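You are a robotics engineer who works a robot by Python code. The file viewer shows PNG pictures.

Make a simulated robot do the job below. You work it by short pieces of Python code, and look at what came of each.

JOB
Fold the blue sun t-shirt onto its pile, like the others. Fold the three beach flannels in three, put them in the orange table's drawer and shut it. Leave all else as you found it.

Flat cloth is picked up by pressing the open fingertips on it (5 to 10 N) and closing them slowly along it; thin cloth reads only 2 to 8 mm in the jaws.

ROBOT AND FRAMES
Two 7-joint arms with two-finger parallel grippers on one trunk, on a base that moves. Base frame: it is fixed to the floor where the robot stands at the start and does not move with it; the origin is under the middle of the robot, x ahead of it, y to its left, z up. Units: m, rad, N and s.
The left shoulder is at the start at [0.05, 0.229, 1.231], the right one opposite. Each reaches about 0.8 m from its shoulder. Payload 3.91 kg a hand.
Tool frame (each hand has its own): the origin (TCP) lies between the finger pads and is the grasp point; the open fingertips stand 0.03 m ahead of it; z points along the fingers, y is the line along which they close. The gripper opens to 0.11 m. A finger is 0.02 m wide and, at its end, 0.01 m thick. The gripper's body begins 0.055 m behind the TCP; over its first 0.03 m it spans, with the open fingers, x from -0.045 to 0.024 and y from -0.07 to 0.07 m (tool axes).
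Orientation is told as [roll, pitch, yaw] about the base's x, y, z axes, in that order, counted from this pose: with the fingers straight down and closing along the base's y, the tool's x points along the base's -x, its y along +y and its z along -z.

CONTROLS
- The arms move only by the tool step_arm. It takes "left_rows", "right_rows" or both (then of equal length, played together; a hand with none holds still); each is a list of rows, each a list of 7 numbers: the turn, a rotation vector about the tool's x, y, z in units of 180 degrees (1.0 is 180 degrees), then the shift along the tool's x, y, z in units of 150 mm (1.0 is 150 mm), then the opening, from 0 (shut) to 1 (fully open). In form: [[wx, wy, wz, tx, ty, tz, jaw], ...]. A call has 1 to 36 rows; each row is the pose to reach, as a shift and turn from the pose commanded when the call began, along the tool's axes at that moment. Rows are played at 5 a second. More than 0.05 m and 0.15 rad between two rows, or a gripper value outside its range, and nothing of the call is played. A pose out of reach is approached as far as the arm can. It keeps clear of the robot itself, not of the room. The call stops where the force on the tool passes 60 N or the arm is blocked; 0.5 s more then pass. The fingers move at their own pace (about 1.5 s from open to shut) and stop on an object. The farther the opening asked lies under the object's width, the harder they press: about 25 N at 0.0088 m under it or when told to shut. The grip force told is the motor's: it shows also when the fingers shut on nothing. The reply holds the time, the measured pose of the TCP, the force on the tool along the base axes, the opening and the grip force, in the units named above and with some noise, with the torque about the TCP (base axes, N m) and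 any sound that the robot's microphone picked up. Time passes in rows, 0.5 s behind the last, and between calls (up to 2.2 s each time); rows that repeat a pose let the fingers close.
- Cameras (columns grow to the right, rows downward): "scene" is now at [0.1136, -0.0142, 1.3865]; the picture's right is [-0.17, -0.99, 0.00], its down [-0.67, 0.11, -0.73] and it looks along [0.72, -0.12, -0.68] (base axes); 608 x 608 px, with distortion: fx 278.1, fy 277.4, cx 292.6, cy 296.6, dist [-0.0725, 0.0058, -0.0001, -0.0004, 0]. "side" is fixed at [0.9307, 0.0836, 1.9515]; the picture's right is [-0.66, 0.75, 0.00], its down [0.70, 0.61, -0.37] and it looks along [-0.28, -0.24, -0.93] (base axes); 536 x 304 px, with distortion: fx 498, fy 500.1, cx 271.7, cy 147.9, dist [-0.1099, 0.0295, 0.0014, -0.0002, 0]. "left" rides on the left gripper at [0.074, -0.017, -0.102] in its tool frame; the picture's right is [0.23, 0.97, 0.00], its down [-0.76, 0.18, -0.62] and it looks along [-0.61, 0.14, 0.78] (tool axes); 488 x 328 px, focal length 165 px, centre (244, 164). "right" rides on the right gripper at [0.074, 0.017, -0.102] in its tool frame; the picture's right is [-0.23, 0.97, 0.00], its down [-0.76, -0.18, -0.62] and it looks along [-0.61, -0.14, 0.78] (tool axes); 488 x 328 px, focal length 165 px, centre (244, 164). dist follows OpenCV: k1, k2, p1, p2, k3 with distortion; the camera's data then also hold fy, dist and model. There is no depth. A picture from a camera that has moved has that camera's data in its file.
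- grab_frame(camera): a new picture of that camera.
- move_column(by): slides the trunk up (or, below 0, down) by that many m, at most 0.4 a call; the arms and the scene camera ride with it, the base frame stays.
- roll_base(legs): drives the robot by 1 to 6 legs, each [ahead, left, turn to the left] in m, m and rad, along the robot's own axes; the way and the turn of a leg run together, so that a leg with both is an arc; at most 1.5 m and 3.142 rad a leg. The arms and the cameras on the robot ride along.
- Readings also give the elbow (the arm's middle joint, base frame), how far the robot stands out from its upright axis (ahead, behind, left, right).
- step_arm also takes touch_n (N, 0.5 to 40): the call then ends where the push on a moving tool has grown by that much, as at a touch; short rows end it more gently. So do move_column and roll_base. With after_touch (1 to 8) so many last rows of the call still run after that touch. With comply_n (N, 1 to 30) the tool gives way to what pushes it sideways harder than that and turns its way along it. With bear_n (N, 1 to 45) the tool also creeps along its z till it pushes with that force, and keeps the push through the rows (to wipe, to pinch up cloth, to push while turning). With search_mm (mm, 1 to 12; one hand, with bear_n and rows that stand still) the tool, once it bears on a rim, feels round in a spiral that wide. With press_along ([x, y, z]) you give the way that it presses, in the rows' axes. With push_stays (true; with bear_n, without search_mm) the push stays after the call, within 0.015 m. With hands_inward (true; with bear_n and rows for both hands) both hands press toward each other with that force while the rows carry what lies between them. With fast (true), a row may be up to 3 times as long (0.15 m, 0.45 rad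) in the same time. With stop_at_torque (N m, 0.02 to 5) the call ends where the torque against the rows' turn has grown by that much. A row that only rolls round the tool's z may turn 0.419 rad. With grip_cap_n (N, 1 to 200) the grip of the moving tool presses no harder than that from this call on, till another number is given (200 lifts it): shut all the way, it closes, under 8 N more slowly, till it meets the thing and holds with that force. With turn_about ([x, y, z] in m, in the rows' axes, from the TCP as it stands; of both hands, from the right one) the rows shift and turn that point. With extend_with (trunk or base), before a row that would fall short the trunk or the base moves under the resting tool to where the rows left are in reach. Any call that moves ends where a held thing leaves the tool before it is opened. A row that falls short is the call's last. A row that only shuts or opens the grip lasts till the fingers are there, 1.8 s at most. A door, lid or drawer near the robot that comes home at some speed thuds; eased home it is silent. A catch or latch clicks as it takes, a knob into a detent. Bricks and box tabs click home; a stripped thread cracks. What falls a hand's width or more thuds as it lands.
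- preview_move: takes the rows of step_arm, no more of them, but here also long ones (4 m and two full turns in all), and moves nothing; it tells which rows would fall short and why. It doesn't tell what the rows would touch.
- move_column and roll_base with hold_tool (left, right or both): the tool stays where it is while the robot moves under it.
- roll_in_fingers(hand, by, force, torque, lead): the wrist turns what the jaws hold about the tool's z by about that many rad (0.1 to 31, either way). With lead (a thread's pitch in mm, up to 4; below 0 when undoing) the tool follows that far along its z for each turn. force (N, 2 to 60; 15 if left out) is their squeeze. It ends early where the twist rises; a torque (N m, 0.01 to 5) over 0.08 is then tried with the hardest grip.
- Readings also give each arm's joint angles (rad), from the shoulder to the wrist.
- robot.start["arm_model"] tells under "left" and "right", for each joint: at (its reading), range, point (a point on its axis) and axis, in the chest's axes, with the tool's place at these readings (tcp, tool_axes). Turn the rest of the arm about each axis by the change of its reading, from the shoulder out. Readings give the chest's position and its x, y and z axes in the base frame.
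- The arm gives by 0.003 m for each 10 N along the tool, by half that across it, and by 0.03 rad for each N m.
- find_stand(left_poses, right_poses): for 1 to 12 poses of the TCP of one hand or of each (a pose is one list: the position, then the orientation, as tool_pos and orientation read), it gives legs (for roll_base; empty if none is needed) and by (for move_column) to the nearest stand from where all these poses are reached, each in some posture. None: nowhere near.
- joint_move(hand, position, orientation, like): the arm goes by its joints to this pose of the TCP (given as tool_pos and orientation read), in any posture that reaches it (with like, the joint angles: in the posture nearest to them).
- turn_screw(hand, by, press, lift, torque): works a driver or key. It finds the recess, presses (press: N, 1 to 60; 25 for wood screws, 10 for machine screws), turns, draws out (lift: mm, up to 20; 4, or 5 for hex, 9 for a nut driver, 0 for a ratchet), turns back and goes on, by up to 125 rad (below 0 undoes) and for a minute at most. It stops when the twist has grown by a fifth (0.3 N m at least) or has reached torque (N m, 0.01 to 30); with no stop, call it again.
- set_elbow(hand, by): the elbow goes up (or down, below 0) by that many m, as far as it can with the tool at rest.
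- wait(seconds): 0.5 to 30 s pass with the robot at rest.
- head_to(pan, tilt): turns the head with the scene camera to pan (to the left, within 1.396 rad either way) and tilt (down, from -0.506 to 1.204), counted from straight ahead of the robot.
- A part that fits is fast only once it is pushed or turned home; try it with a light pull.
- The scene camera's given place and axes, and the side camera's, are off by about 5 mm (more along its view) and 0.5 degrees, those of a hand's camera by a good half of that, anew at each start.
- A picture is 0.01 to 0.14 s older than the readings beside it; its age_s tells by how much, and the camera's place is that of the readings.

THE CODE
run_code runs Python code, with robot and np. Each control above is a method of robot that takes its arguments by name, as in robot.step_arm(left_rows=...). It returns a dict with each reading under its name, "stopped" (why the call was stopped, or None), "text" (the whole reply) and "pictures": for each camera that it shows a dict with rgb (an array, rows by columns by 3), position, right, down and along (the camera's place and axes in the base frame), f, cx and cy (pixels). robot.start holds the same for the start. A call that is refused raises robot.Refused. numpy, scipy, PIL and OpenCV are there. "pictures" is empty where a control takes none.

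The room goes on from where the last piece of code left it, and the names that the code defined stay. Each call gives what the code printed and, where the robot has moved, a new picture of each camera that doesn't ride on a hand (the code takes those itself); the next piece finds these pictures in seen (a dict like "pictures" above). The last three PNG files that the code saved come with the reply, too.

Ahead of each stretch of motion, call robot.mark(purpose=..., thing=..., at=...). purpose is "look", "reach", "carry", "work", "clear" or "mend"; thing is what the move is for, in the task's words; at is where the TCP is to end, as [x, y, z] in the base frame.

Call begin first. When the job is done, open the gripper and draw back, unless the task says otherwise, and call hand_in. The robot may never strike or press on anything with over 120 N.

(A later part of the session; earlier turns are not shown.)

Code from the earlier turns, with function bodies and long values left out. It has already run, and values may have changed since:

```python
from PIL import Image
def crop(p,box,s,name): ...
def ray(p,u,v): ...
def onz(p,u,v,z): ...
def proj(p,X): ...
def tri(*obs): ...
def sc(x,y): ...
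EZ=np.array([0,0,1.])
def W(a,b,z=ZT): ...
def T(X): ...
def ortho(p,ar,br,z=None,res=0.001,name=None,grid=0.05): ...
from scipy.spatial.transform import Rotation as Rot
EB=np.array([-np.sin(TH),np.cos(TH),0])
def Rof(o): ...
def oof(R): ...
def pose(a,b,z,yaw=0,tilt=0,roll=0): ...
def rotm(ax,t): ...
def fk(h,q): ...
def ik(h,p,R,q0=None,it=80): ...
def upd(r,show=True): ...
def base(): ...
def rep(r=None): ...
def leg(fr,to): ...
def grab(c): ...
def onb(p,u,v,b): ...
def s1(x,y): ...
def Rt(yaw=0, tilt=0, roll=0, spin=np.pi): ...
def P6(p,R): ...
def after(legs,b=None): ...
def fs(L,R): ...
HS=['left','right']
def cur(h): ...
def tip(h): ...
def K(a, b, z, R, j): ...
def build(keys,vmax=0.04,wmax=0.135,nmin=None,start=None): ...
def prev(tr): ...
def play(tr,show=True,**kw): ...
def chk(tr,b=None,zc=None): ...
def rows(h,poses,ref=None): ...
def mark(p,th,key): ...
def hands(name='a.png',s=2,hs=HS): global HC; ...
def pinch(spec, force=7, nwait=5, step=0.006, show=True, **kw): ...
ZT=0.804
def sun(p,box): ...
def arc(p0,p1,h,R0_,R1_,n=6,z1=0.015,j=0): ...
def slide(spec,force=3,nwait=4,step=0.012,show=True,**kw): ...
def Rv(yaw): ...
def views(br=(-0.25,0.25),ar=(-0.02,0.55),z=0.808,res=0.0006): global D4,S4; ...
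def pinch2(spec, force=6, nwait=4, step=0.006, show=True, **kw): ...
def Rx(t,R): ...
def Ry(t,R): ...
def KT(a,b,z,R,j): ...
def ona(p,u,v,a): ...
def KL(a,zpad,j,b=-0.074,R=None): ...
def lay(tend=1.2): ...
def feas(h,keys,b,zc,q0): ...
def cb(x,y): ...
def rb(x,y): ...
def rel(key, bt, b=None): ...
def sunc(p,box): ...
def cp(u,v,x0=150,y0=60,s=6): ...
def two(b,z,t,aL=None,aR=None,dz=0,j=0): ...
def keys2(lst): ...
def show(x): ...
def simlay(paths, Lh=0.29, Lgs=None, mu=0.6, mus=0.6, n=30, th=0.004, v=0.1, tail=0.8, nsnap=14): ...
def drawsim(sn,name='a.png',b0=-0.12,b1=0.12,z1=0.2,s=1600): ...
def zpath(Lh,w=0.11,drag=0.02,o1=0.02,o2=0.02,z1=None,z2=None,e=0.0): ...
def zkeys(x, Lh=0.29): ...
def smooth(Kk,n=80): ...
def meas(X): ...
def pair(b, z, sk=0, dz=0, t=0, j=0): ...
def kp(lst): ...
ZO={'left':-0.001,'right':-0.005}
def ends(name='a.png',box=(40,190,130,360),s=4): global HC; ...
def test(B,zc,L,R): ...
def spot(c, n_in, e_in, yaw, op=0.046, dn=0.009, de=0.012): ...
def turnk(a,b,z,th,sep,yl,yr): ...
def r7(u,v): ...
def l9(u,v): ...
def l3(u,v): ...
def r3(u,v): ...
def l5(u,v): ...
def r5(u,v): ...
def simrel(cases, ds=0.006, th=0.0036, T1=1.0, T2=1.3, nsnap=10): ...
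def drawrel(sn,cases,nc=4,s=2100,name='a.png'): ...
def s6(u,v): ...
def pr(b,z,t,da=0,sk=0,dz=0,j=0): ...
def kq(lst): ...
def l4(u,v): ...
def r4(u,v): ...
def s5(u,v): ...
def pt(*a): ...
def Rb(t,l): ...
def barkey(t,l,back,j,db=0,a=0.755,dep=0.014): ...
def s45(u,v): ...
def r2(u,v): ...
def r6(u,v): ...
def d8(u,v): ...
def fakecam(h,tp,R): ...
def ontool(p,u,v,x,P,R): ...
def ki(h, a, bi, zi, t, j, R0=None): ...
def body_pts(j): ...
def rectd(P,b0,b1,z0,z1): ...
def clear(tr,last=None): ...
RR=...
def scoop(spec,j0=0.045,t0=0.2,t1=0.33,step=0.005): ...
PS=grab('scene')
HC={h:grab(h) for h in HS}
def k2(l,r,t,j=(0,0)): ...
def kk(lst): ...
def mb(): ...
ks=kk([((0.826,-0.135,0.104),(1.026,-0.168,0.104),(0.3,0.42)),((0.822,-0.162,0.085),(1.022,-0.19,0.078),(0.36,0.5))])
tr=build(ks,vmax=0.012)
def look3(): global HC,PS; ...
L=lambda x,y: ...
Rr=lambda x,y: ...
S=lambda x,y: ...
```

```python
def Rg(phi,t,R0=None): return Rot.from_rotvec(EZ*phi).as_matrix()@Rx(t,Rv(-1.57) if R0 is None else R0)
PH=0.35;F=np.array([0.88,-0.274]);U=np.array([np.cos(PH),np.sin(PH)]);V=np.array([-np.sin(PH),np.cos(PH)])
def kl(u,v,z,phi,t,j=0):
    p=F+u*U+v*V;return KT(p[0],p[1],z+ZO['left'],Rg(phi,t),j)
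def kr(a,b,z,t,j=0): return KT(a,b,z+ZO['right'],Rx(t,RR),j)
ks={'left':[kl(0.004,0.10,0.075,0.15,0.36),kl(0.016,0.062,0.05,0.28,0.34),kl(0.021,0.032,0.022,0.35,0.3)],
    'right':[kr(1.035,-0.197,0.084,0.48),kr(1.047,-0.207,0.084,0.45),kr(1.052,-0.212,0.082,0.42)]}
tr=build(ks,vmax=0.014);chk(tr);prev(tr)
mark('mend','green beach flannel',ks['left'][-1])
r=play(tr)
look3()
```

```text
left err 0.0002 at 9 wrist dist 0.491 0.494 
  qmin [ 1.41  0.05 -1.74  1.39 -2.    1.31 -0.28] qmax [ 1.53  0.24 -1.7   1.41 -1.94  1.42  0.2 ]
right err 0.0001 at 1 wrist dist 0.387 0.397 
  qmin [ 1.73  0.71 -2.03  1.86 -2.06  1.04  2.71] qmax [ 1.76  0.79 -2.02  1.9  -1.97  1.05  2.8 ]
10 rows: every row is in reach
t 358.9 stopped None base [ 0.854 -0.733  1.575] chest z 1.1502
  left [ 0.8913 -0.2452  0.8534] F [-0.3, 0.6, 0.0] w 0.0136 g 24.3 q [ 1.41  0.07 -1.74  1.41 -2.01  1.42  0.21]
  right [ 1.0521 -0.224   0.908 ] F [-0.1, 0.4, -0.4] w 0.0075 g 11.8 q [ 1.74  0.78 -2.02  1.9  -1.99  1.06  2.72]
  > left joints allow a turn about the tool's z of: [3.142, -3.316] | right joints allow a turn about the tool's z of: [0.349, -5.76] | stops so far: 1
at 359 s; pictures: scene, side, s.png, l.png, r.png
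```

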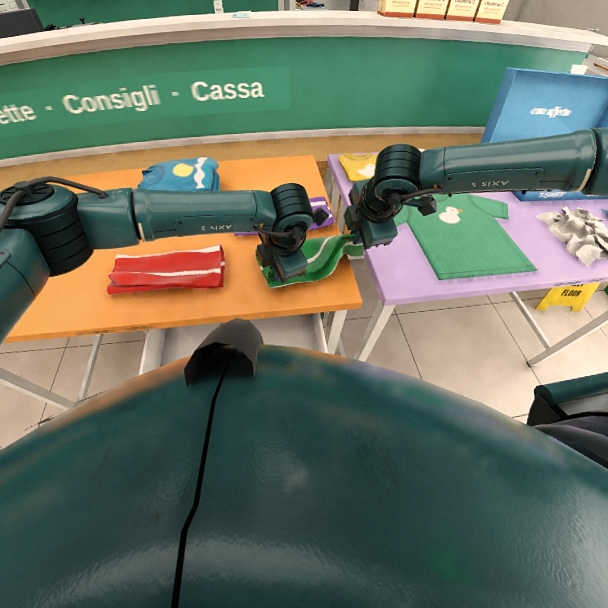

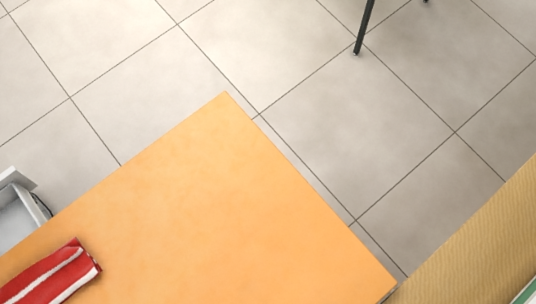

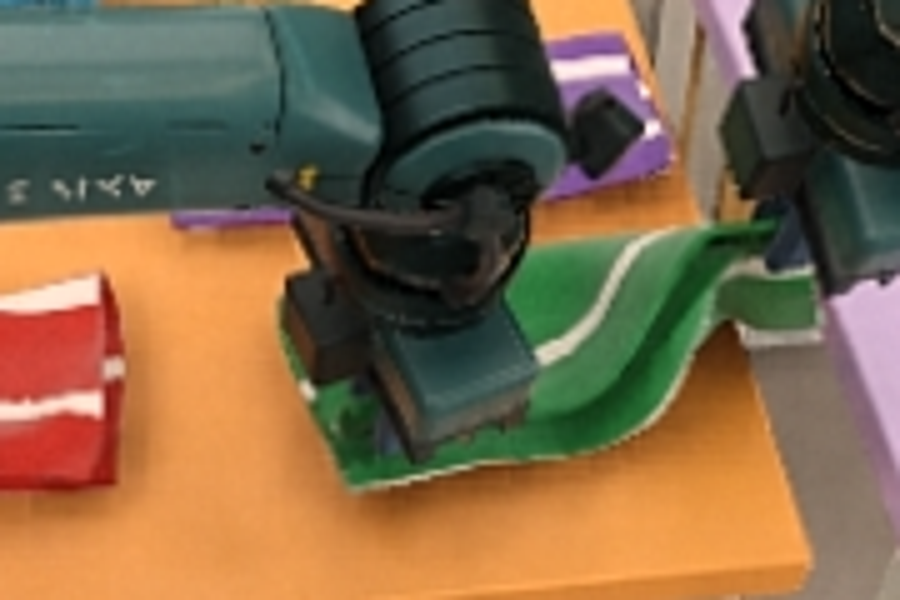

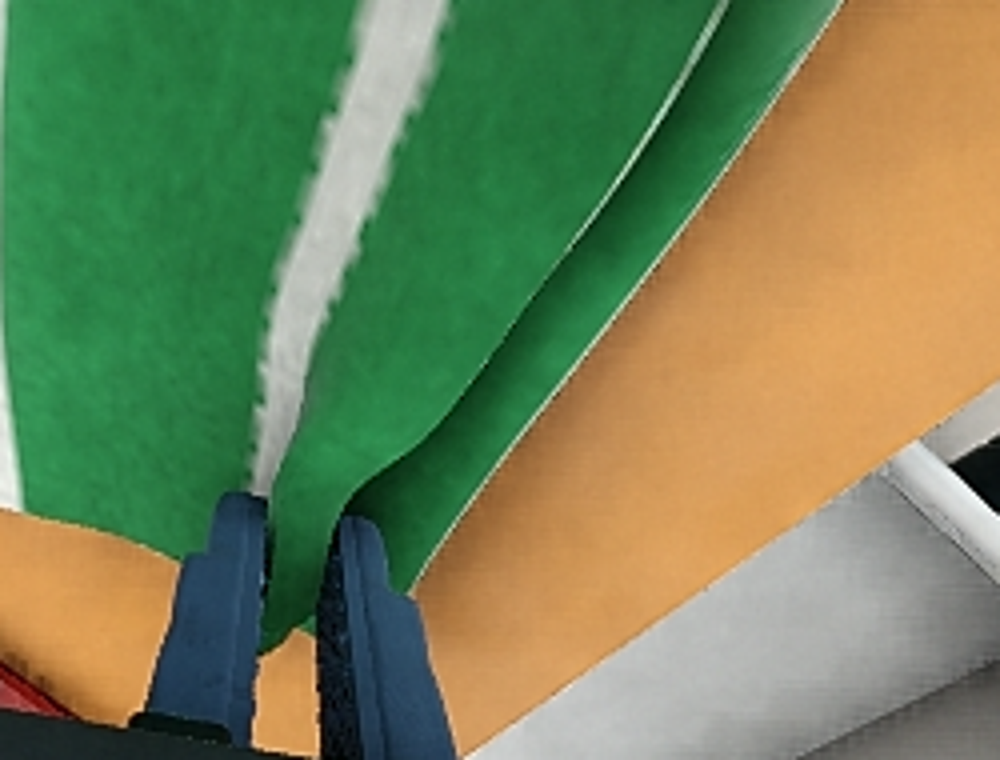

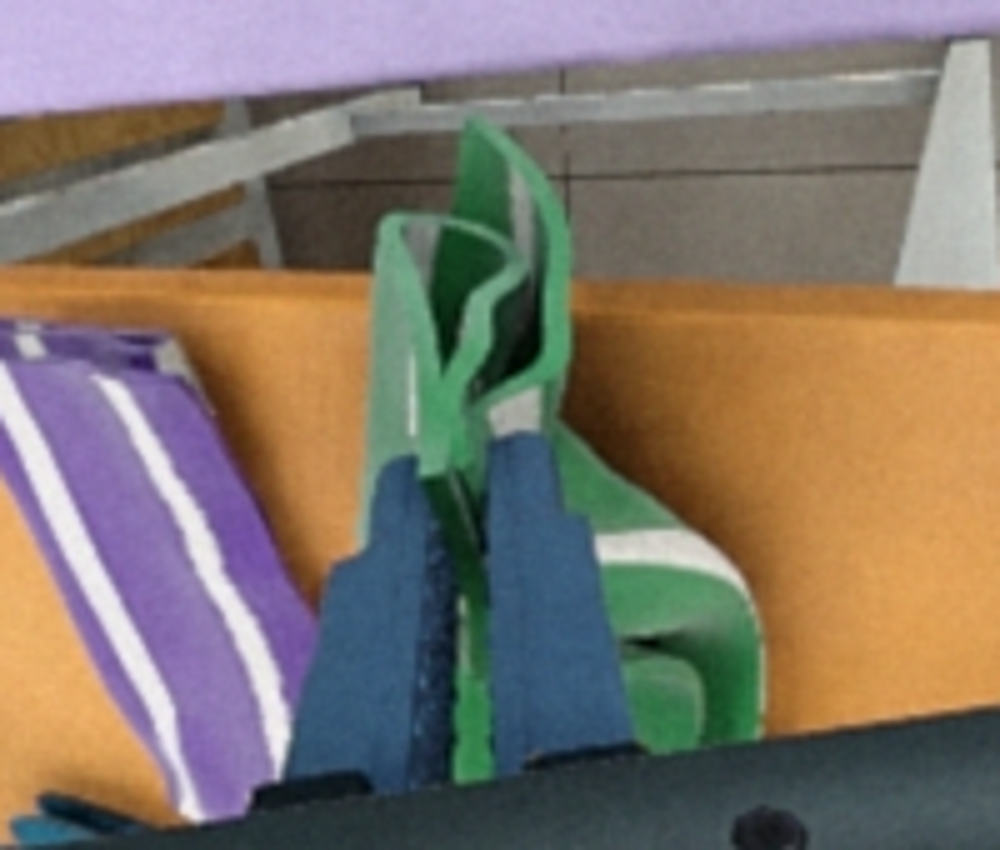

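```python
print('fold1 L',[T(onz(*L(x,y),ZT+0.008)).round(3) for x,y in[(412,595),(520,440),(650,270),(845,0)]])
print('hem L',[T(onz(*L(x,y),ZT+0.022)).round(3) for x,y in[(430,440),(560,260),(728,0)]])
print('left edge',[T(onz(*L(x,y),ZT+0.014)).round(3) for x,y in[(0,510),(100,530),(178,555)]],T(onz(*L(308,630),ZT+0.008)).round(3))
print('scene',[T(onz(*S(x,y),ZT+0.008)).round(3) for x,y in[(348,488),(450,468),(590,452),(305,392),(280,305)]])
print(tip('left').round(4))
ortho(HC['left'],(0.80,0.98),(-0.32,-0.10),z=ZT+0.01,res=0.0003,grid=0.02,name='o.png');
```

```text
fold1 L [array([ 0.892, -0.265,  0.812]), array([ 0.935, -0.258,  0.812]), array([ 0.969, -0.254,  0.812]), array([ 1.005, -0.249,  0.812])]
hem L [array([ 0.928, -0.243,  0.826]), array([ 0.962, -0.24 ,  0.826]), array([ 0.994, -0.236,  0.826])]
left edge [array([ 0.84 , -0.167,  0.818]), array([ 0.855, -0.193,  0.818]), array([ 0.864, -0.213,  0.818])] [ 0.865 -0.251  0.812]
scene [array([ 0.861, -0.259,  0.812]), array([ 0.906, -0.253,  0.812]), array([ 0.968, -0.251,  0.812]), array([ 0.845, -0.201,  0.812]), array([ 0.836, -0.144,  0.812])]
[ 0.8883 -0.2368  0.8248]
at 359 s; pictures: o.png
```

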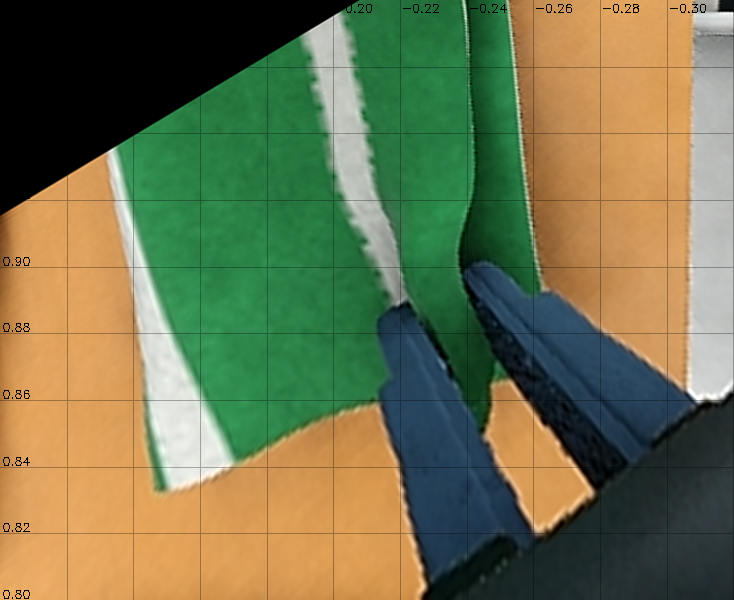

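```python
def kig(h,a,bi,zi,phi,t,j):
    R=Rg(phi,t);y=R[:,1]*np.sign(R[:,1]@EB)
    return (W(a,bi,ZT+zi+ZO[h])-y*j/2,R,j)
ks={'left':[kig('left',0.886,-0.230,0.024,0.3,0.24,0.026),kig('left',0.887,-0.230,0.023,0.2,0.2,0.047),kig('left',0.888,-0.230,0.011,0.17,0.19,0.048)]}
tr=build(ks,vmax=0.006,nmin=[2,3,2]);prev(tr)
mark('mend','green beach flannel',ks['left'][-1])
r=play(tr)
HC['left']=grab('left');crop(HC['left'],(170,40,370,200),5,'l.png')
```

```text
7 rows: every row is in reach
t 360.8 stopped None base [ 0.854 -0.733  1.575] chest z 1.1502
  left [ 0.8931 -0.2581  0.8394] F [-0.4, 0.2, 1.3] w 0.0473 g 0.6 q [ 1.38  0.09 -1.72  1.4  -1.92  1.37 -0.02]
  right [ 1.0518 -0.2241  0.9081] F [0.1, 0.5, -0.4] w 0.0075 g 12.0 q [ 1.74  0.78 -2.02  1.9  -1.99  1.06  2.72]
  > left joints allow a turn about the tool's z of: [2.967, -3.491] | stops so far: 1
at 361 s; pictures: scene, side, l.png
```

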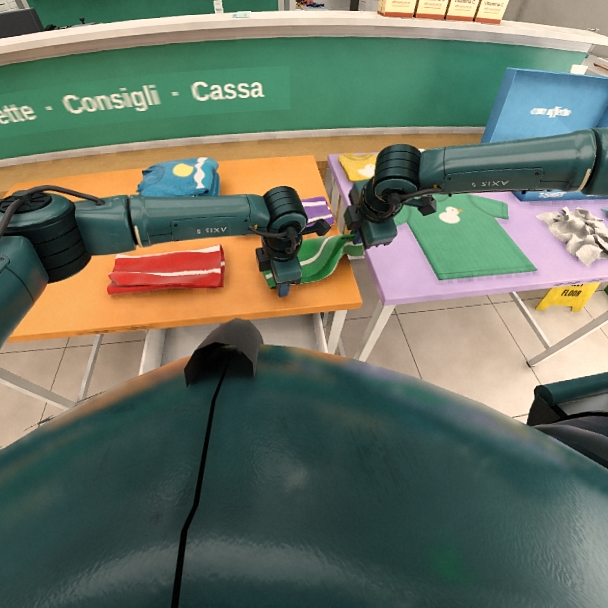

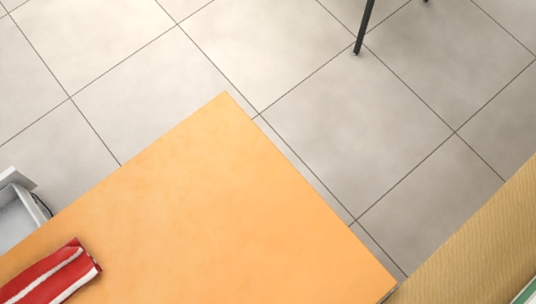

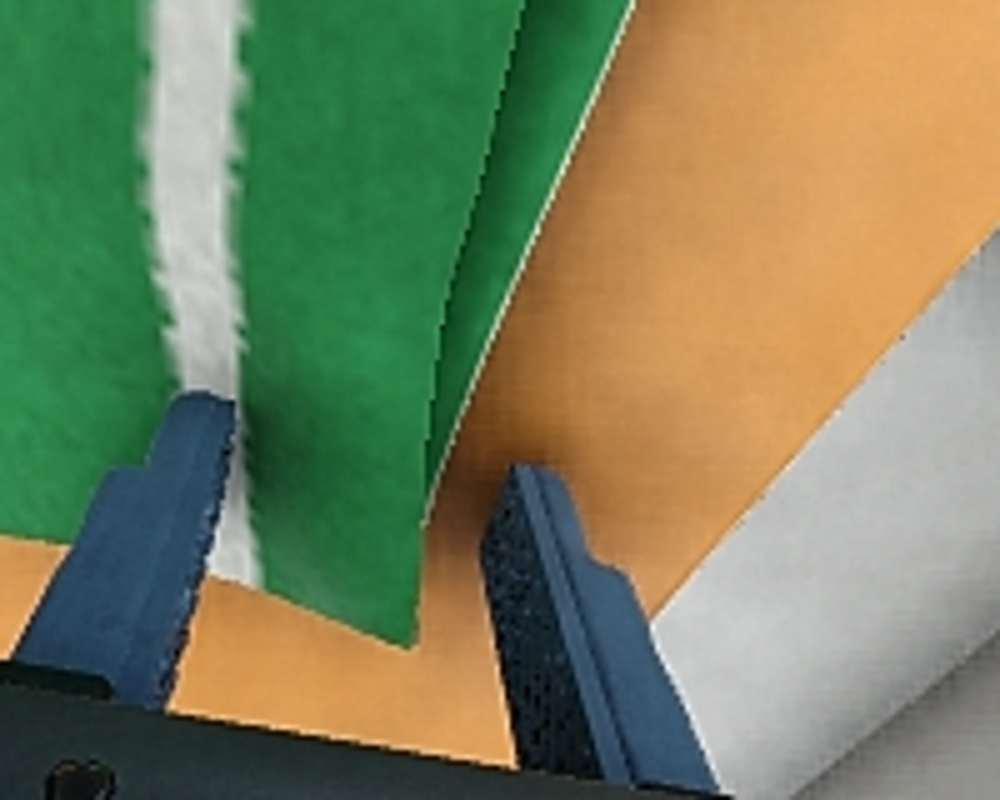

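```python
def scoop(spec,j0=0.045,t0=0.2,t1=0.33,step=0.005):
    js=list(np.arange(j0-step,0.0099,-step))+[0.004,0,0]
    tr={}
    for h,(a,bi,z,phi) in spec.items():
        o=[]
        for j in js:
            jg=max(j,0.011);t=min(t1,max(t0,np.arcsin(np.sin(t0)*(j0+0.01)/(jg+0.01))))
            k=kig(h,a,bi,z,phi,t,jg);o.append((k[0]-0.03*k[1][:,2],k[1],j))
        tr[h]=o
    return tr
tr=scoop({'left':(0.888,-0.230,0.0108,0.17)},j0=0.048,t0=0.19,t1=0.38)
prev(tr)
robot.mark(purpose='mend',thing='green beach flannel',at=[float(x) for x in tr['left'][-1][0]])
r=play(tr)
HC['left']=grab('left');crop(HC['left'],(170,40,370,200),5,'l.png')
PS=grab('scene');crop(PS,(200,190,380,310),5,'s.png')
```

```text
10 rows: every row is in reach
t 367.8 stopped None base [ 0.854 -0.733  1.575] chest z 1.1501
  left [ 0.8909 -0.2464  0.8406] F [-0.4, -0.6, 2.4] w 0.0085 g 13.0 q [ 1.4   0.1  -1.79  1.48 -2.11  1.35  0.12]
  right [ 1.0518 -0.2242  0.9081] F [0.1, 0.4, -0.3] w 0.0075 g 11.8 q [ 1.74  0.78 -2.02  1.9  -1.99  1.06  2.72]
  > left joints allow a turn about the tool's z of: [3.142, -3.316] | stops so far: 1
at 368 s; pictures: scene, side, l.png, s.png
```

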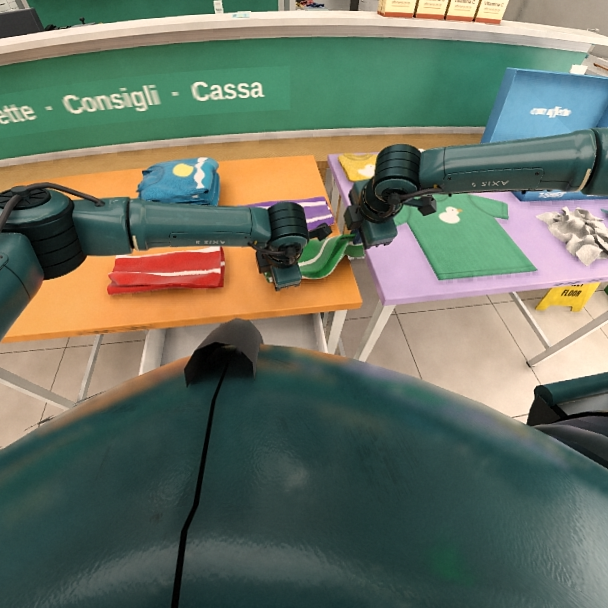

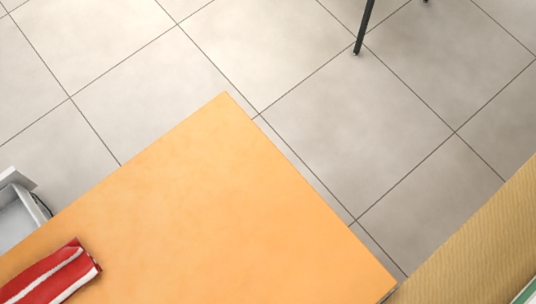

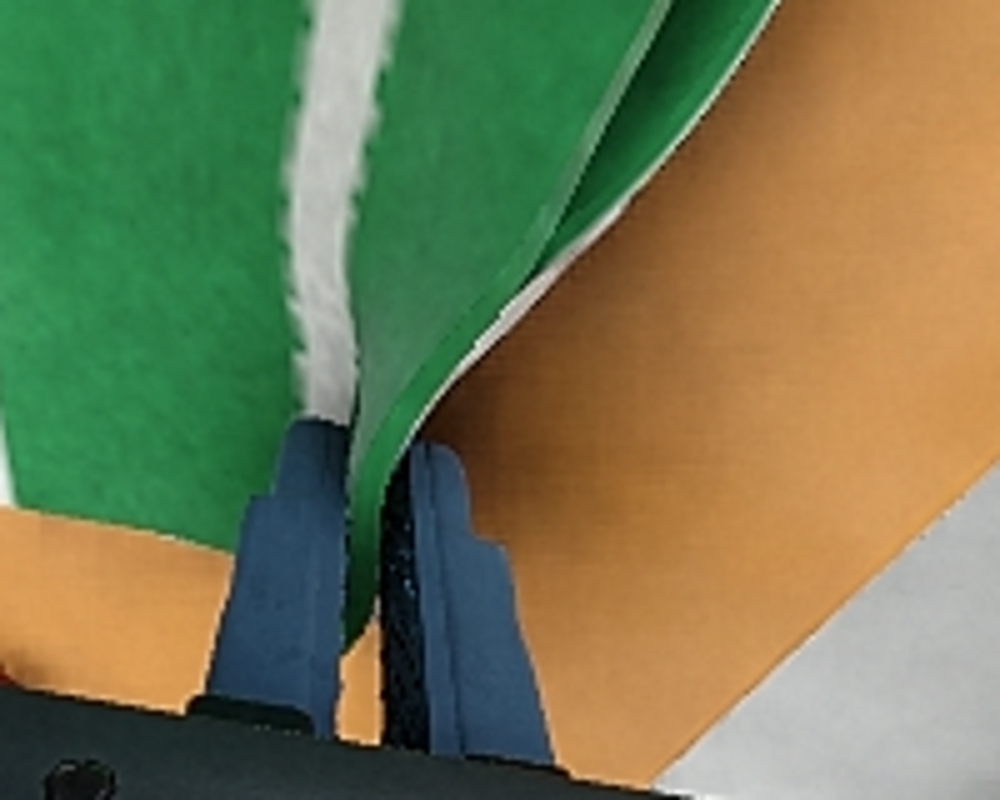

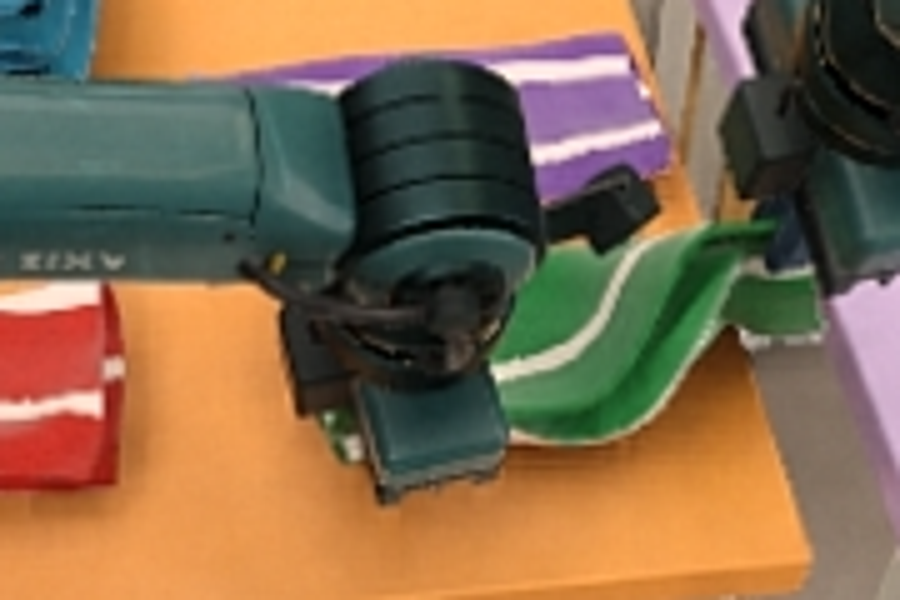

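```python
def kl2(a,b,z,phi,t,j=0): return KT(a,b,z+ZO['left'],Rg(phi,t),j)
ks={'left':[kl2(0.876,-0.228,0.06,0.12,0.35),kl2(0.838,-0.228,0.115,0.04,0.3),kl2(0.779,-0.262,0.135,0,0.27)],
    'right':[kr(1.052,-0.216,0.112,0.38),kr(1.034,-0.226,0.133,0.31),kr(0.98,-0.262,0.135,0.27)]}
tr=build(ks,vmax=0.02);chk(tr);prev(tr)
mark('carry','green beach flannel',ks['left'][-1])
r=play(tr)
look3()
```

```text
left err 0.0 at 0 wrist dist 0.394 0.476 
  qmin [ 1.43  0.1  -1.77  1.49 -2.07  1.36 -0.2 ] qmax [ 1.62  0.51 -1.62  1.87 -1.81  1.47  0.08]
right err 0.0002 at 7 wrist dist 0.376 0.392 
  qmin [ 1.77  0.64 -2.01  1.88 -1.94  1.08  2.61] qmax [ 1.85  0.81 -1.92  1.95 -1.69  1.25  2.78]
11 rows: every row is in reach
t 370.5 stopped None base [ 0.854 -0.733  1.573] chest z 1.1498
  left [ 0.7785 -0.2697  0.9655] F [0.1, 0.7, -0.3] w 0.0078 g 11.1 q [ 1.61  0.52 -1.62  1.88 -1.82  1.47 -0.2 ]
  right [ 0.9797 -0.27    0.9622] F [-0.1, 0.1, -0.6] w 0.0075 g 11.1 q [ 1.87  0.61 -1.94  1.94 -1.68  1.24  2.79]
  > left joints allow a turn about the tool's z of: [2.793, -3.491] | right joints allow a turn about the tool's z of: [0.175, -5.76] | stops so far: 1
at 371 s; pictures: scene, side, s.png, l.png, r.png
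```

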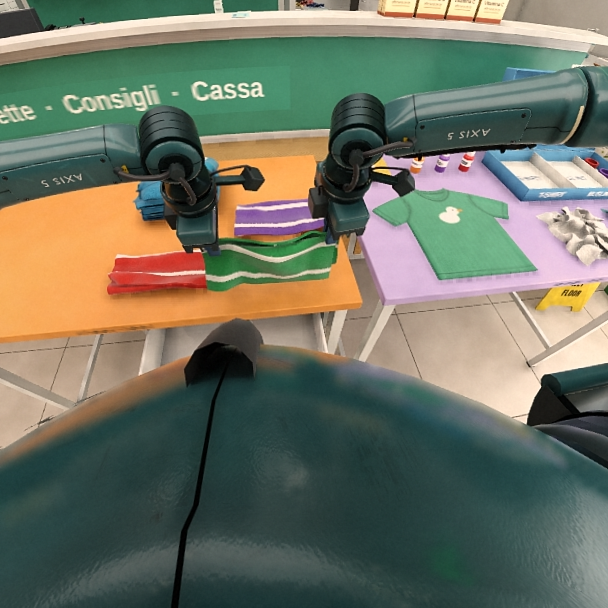

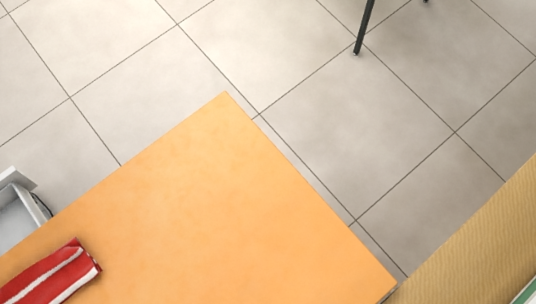

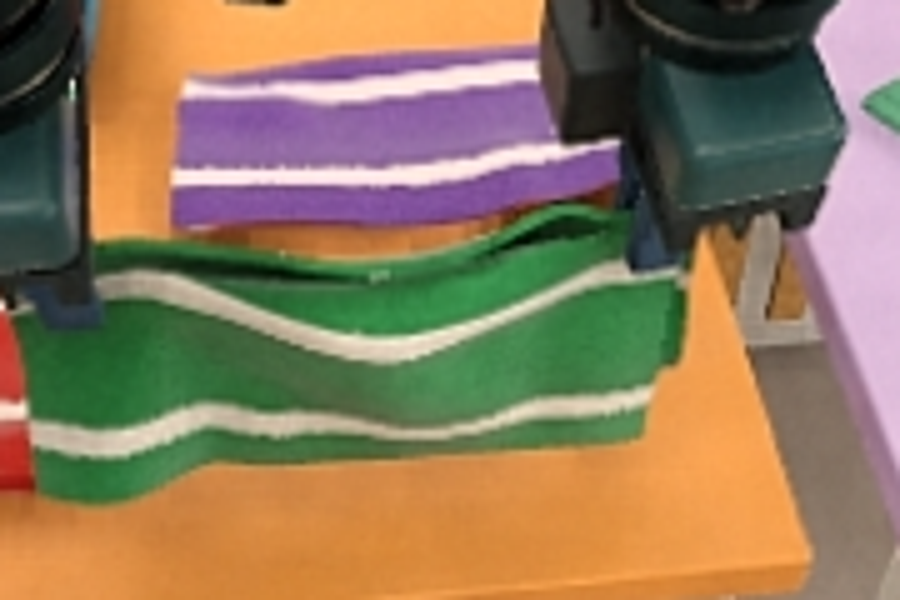

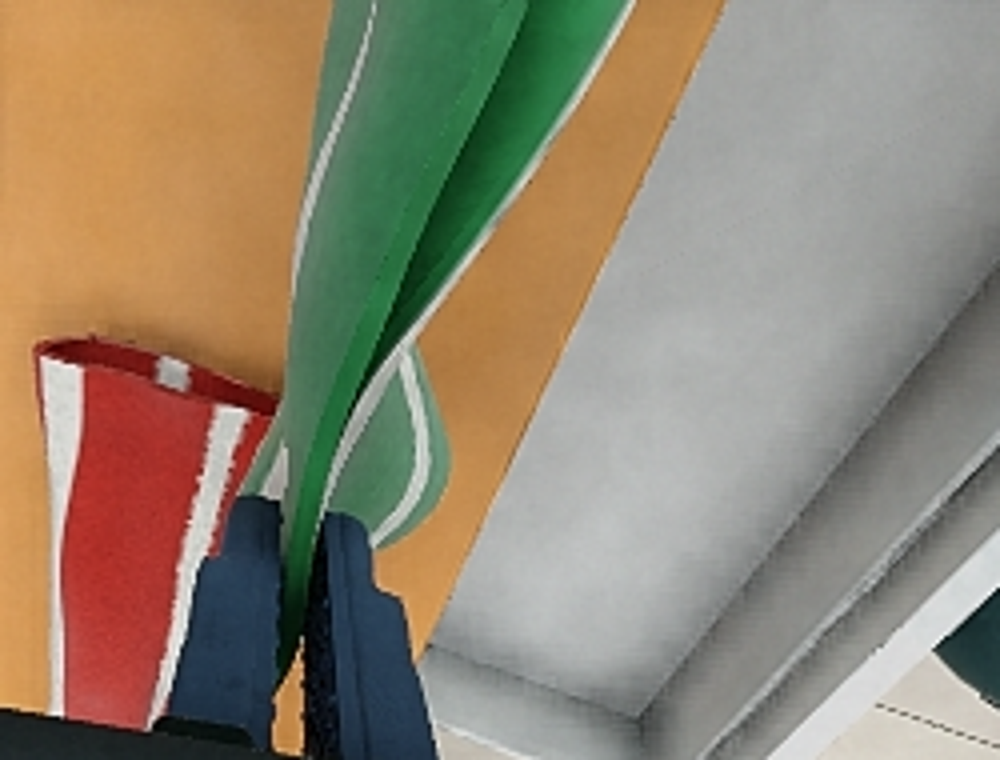

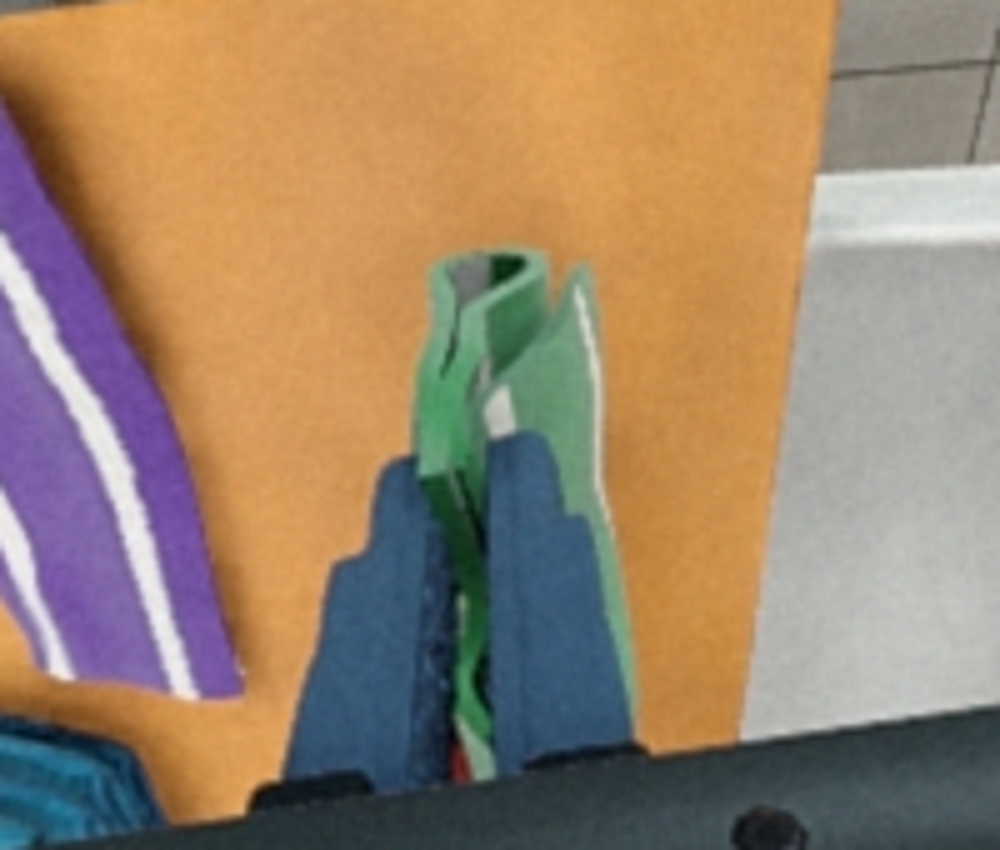

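```python
AL,AR=0.707,0.913
ks=kq([(-0.335,0.115,0.25,0.035,0,0,0),(-0.366,0.06,0.25,0.005,0,0,0),(-0.358,0.0,0.33,0,0,0,0),(-0.34,-0.045,0.4,0,0,0,0)])
tr=build(ks,vmax=0.022);chk(tr);clear(tr);p_=prev(tr)
st={h:tr[h][-1] for h in tr}
ks2=kq([(-0.352,-0.068,0.38,0,0,0,0),(-0.385,-0.1,0.28,0,0,0,0),(-0.412,-0.132,0.13,0,0,0,0)])
t2=build(ks2,vmax=0.015,start=st);clear(t2);chk({h:tr[h]+t2[h] for h in tr});p2=prev({h:tr[h]+t2[h] for h in tr})
```

```text
left err 0.0 at 9 wrist dist 0.286 0.37 
  qmin [ 1.25  0.56 -1.93  1.97 -2.52  1.25 -0.14] qmax [ 1.61  0.8  -1.63  2.3  -1.82  1.49  0.09]
right err 0.0 at 4 wrist dist 0.315 0.364 
  qmin [ 0.89  0.49 -1.94  2.   -2.63  1.25  2.86] qmax [ 1.88  0.64 -1.3   2.19 -1.69  1.82  2.97]
left table [127, 123, 119, 116, 110, 99, 86, 73, 56, 40, 29, 24, 18, 15] 
     panel [258, 239, 222, 208, 194, 177, 162, 149, 141, 124, 107, 94, 86, 83]
right table [123, 119, 115, 112, 105, 95, 82, 69, 53, 37, 28, 23, 18, 14] 
     panel [254, 236, 219, 204, 190, 174, 158, 146, 138, 117, 99, 87, 79, 76]
14 rows: every row is in reach
left table [19, 27, 27, 28, 34, 39, 43, 48] 
     panel [74, 64, 54, 43, 32, 26, 20, 16]
right table [18, 27, 23, 24, 32, 36, 41, 46] 
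     panel [68, 58, 48, 37, 26, 20, 14, 10]
left err 0.0 at 9 wrist dist 0.286 0.37 
  qmin [ 1.11  0.56 -2.    1.97 -2.57  1.13 -0.14] qmax [ 1.61  0.8  -1.63  2.3  -1.82  1.49  0.11]
right err 0.0 at 4 wrist dist 0.315 0.397 
  qmin [ 0.74  0.47 -1.94  1.86 -2.67  1.25  2.86] qmax [ 1.88  0.64 -1.3   2.19 -1.69  1.82  2.97]
22 rows: every row is in reach
at 372 s; pictures: scene, side
```

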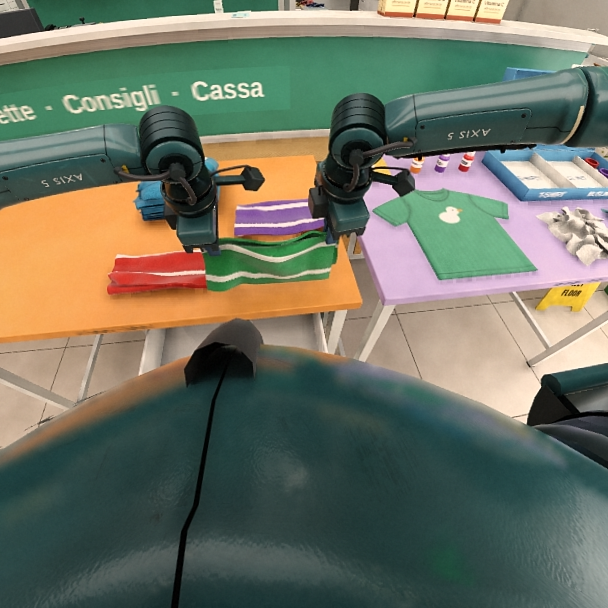

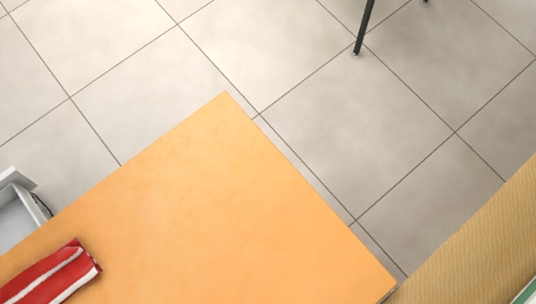

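```python
mark('carry','green beach flannel',ks2['left'][-1])
r=play(tr)
hands('h.png',2)
```

```text
t 375.0 stopped None base [ 0.854 -0.733  1.575] chest z 1.1494
  left [ 0.7072 -0.352   0.7861] F [1.0, 0.4, -0.2] w 0.0078 g 11.6 q [ 1.26  0.76 -1.94  2.14 -2.51  1.24  0.08]
  right [ 0.9135 -0.3516  0.7818] F [-0.8, 0.2, -0.2] w 0.0075 g 12.0 q [ 0.92  0.48 -1.56  1.99 -2.61  1.53  2.98]
  > left joints allow a turn about the tool's z of: [3.491, -3.665] | right joints allow a turn about the tool's z of: [0.349, -6.283] | stops so far: 1
at 375 s; pictures: scene, side, h.png
```

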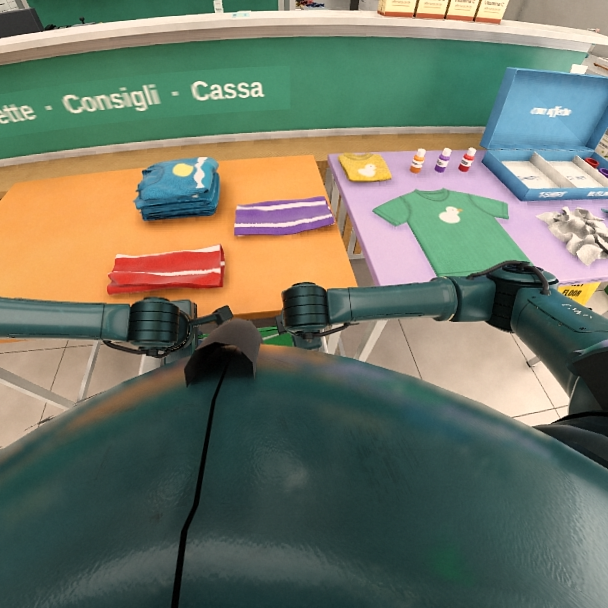

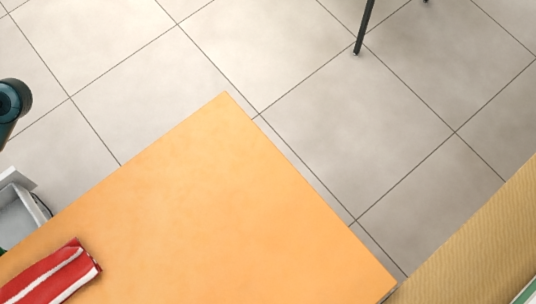

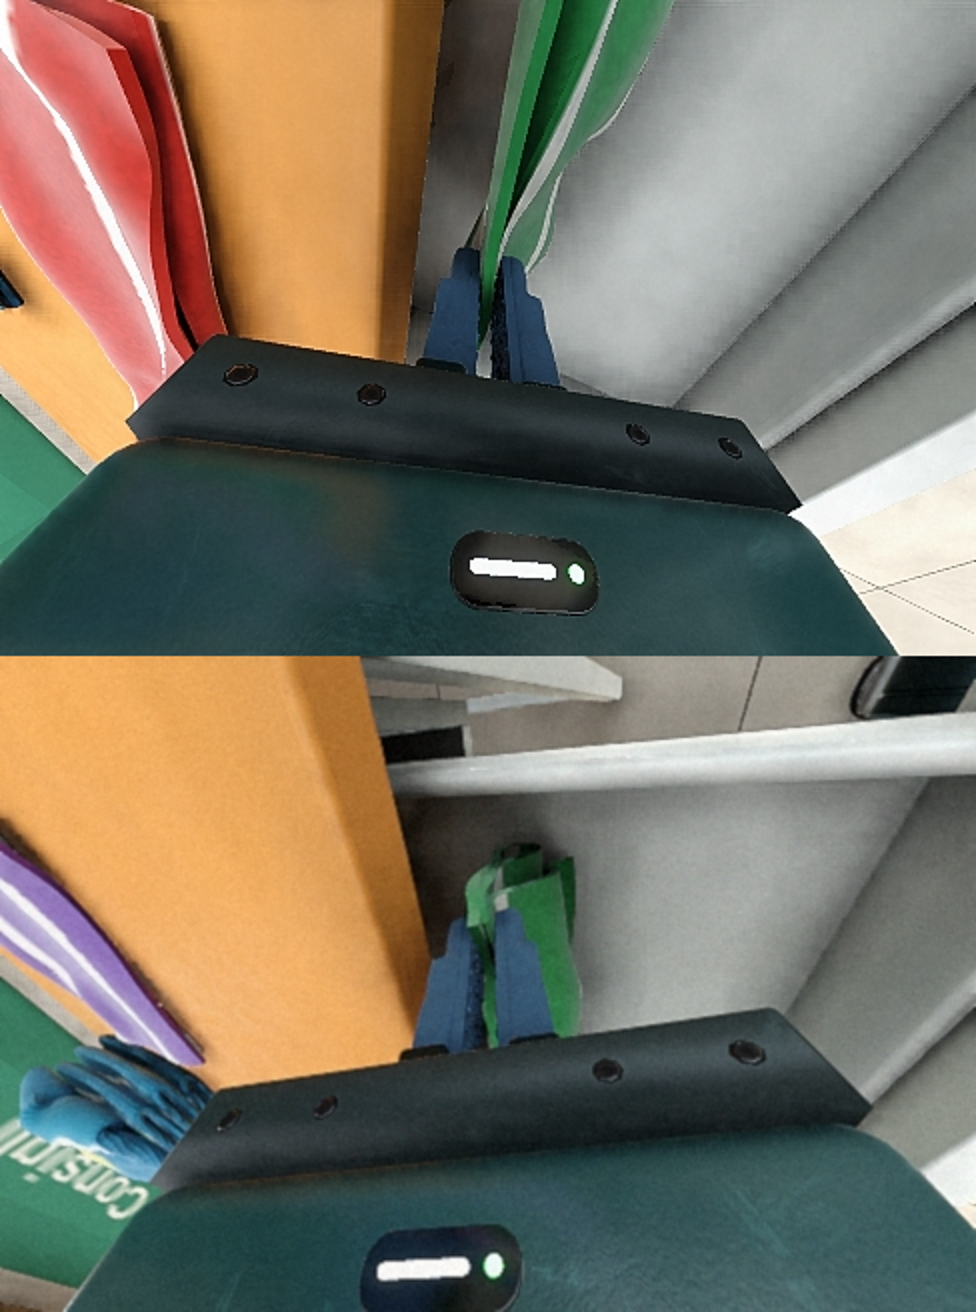

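```python
crop(HC['right'],(215,75,315,200),8,'r.png');crop(HC['left'],(220,0,350,160),6,'l.png')
pr_=HC['right'];pl_=HC['left']
print('floor/front line R',[T(onz(pr_,u/2,(v-656)/2,0.649)).round(3) for u,v in[(925,780),(790,1005)]])
print('floor/front line L',[T(onz(pl_,u/2,v/2,0.649)).round(3) for u,v in[(976,85),(660,410)]])
print('wall top L',[T(onz(pl_,u/2,v/2,0.731)).round(3) for u,v in[(976,280),(770,440),(976,300),(775,465)]])
print('panel top L',[T(onz(pl_,u/2,v/2,0.775)).round(3) for u,v in[(976,418),(805,505),(976,470),(830,535)]])
print('edge L',[T(onz(pl_,u/2,v/2,0.779)).round(3) for u,v in[(442,10),(408,355)]],'R',[T(onz(pr_,u/2,(v-656)/2,0.779)).round(3) for u,v in[(362,660),(425,940)]])
print(T(pr_['position']).round(3),T(pl_['position']).round(3))
```

```text
floor/front line R [array([ 0.951, -0.504,  0.649]), array([ 0.821, -0.506,  0.649])]
floor/front line L [array([ 0.822, -0.496,  0.649]), array([ 0.591, -0.487,  0.649])]
wall top L [array([ 0.763, -0.497,  0.731]), array([ 0.668, -0.499,  0.731]), array([ 0.758, -0.503,  0.731]), array([ 0.654, -0.511,  0.731])]
panel top L [array([ 0.736, -0.494,  0.775]), array([ 0.678, -0.493,  0.775]), array([ 0.721, -0.509,  0.775]), array([ 0.669, -0.509,  0.775])]
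edge L [array([ 0.79 , -0.314,  0.779]), array([ 0.66 , -0.315,  0.779])] R [array([ 1.004, -0.326,  0.779]), array([ 0.924, -0.324,  0.779])]
[ 0.989 -0.398  0.873] [ 0.781 -0.374  0.887]
at 375 s; pictures: r.png, l.png
```

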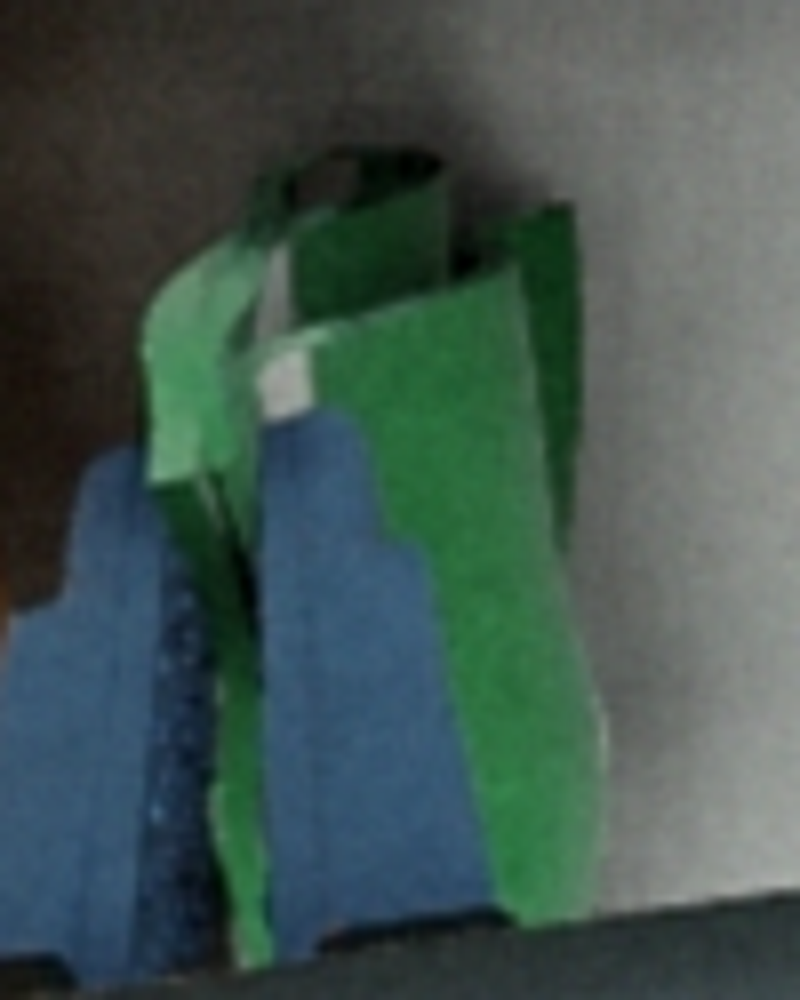

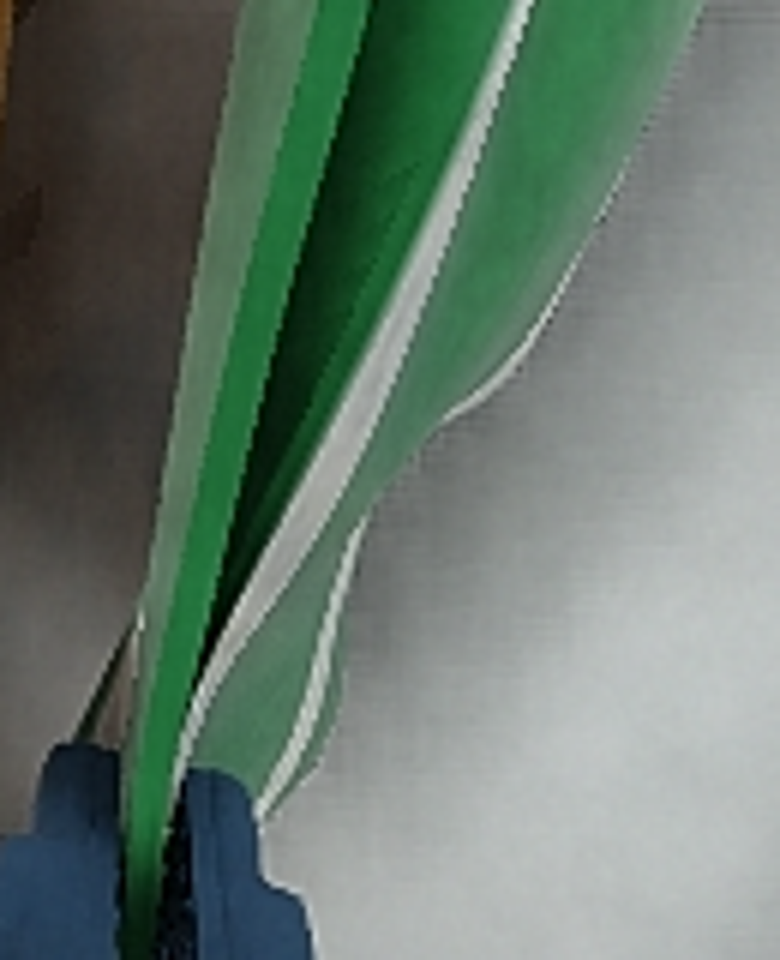

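```python
Q=lambda x,y:(pr_,215+x/8,75+y/8)
for n,xy in dict(corner=(572,205),knee=(520,262),valley=(455,272),loop1=(440,160),loop2=(370,150),loop3=(290,180),hemfar=(565,545)).items():
    print(n,[ona(*Q(*xy),a).round(3) for a in(0.925,0.935,0.945)],T(onz(*Q(*xy),0.652)).round(3))
print(tip('right').round(3),tip('left').round(3))
crop(grab('side'),(0,200,60,290),10,'d.png')
```

```text
corner [array([ 0.925, -0.363,  0.681]), array([ 0.935, -0.368,  0.711]), array([ 0.945, -0.374,  0.741])] [ 0.915 -0.358  0.652]
knee [array([ 0.925, -0.361,  0.703]), array([ 0.935, -0.366,  0.729]), array([ 0.945, -0.372,  0.756])] [ 0.905 -0.349  0.652]
valley [array([ 0.925, -0.353,  0.708]), array([ 0.935, -0.36 ,  0.733]), array([ 0.945, -0.367,  0.759])] [ 0.903 -0.338  0.652]
loop1 [array([ 0.925, -0.339,  0.662]), array([ 0.935, -0.348,  0.695]), array([ 0.945, -0.357,  0.727])] [ 0.922 -0.336  0.652]
loop2 [array([ 0.925, -0.326,  0.658]), array([ 0.935, -0.337,  0.691]), array([ 0.945, -0.348,  0.724])] [ 0.923 -0.324  0.652]
loop3 [array([ 0.925, -0.317,  0.673]), array([ 0.935, -0.33 ,  0.704]), array([ 0.945, -0.342,  0.735])] [ 0.918 -0.309  0.652]
hemfar [array([ 0.925, -0.38 ,  0.77 ]), array([ 0.935, -0.383,  0.786]), array([ 0.945, -0.385,  0.802])] [ 0.851 -0.36   0.652]
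[ 0.914 -0.34   0.754] [ 0.707 -0.34   0.758]
at 376 s; pictures: d.png
```

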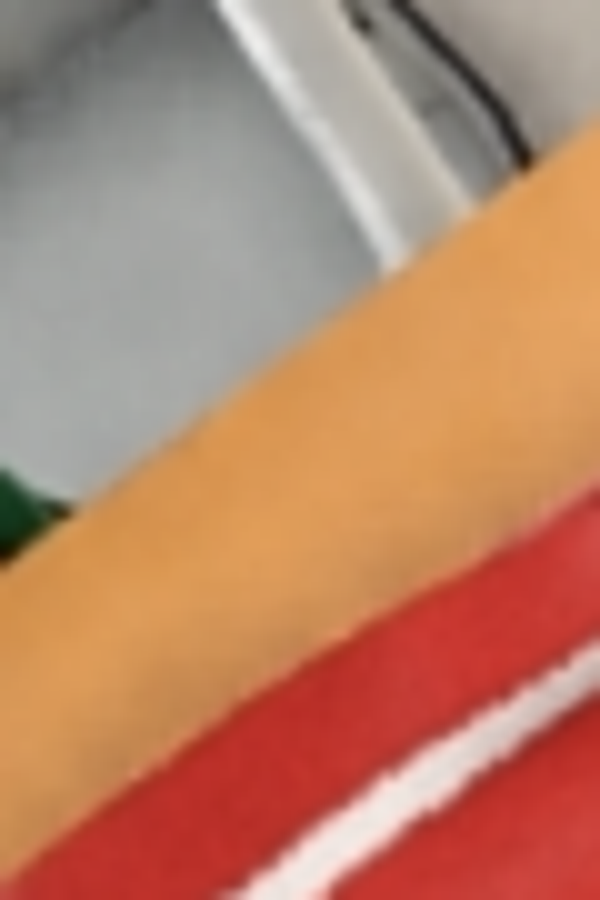

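```python
def fakecam(h,Ptab,R,ref):
    P0,R0=cur(h);d={k:ref[k] for k in ref if k!='rgb'}
    d['position']=W(*Ptab)+R@(R0.T@(np.array(ref['position'])-P0))
    for k in('right','down','along'): d[k]=R@(R0.T@np.array(ref[k]))
    return d
old=fakecam('left',(0.7785,-0.2697,0.9655),Rg(0,0.27),pl_)
for z in(0.64,0.65,0.66,0.67):
    print(z,'old',[T(onz(old,170+x/4,y/4,z)).round(3)[:2] for x,y in[(1000,262),(640,715)]],'now',[T(onz(pl_,u/2,v/2,z)).round(3)[:2] for u,v in[(976,85),(660,410)]])
im=np.asarray(pl_['rgb']).astype(float)[0:260,280:488];im=np.clip((im-90)*2.2,0,255).astype(np.uint8)
Image.fromarray(im).resize((208*4,260*4),Image.BICUBIC).save('l.png')
im=np.asarray(pr_['rgb']).astype(float)[0:240,180:488];im=np.clip((im-20)*1.8,0,255).astype(np.uint8)
Image.fromarray(im).resize((308*3,240*3),Image.BICUBIC).save('r.png')
```

```text
0.64 old [array([ 0.88 , -0.503]), array([ 0.581, -0.498])] now [array([ 0.823, -0.5  ]), array([ 0.583, -0.491])]
0.65 old [array([ 0.88 , -0.497]), array([ 0.588, -0.493])] now [array([ 0.822, -0.495]), array([ 0.591, -0.487])]
0.66 old [array([ 0.879, -0.492]), array([ 0.594, -0.488])] now [array([ 0.82, -0.49]), array([ 0.599, -0.482])]
0.67 old [array([ 0.878, -0.487]), array([ 0.6  , -0.483])] now [array([ 0.818, -0.485]), array([ 0.607, -0.477])]
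at 376 s; pictures: l.png, r.png
```

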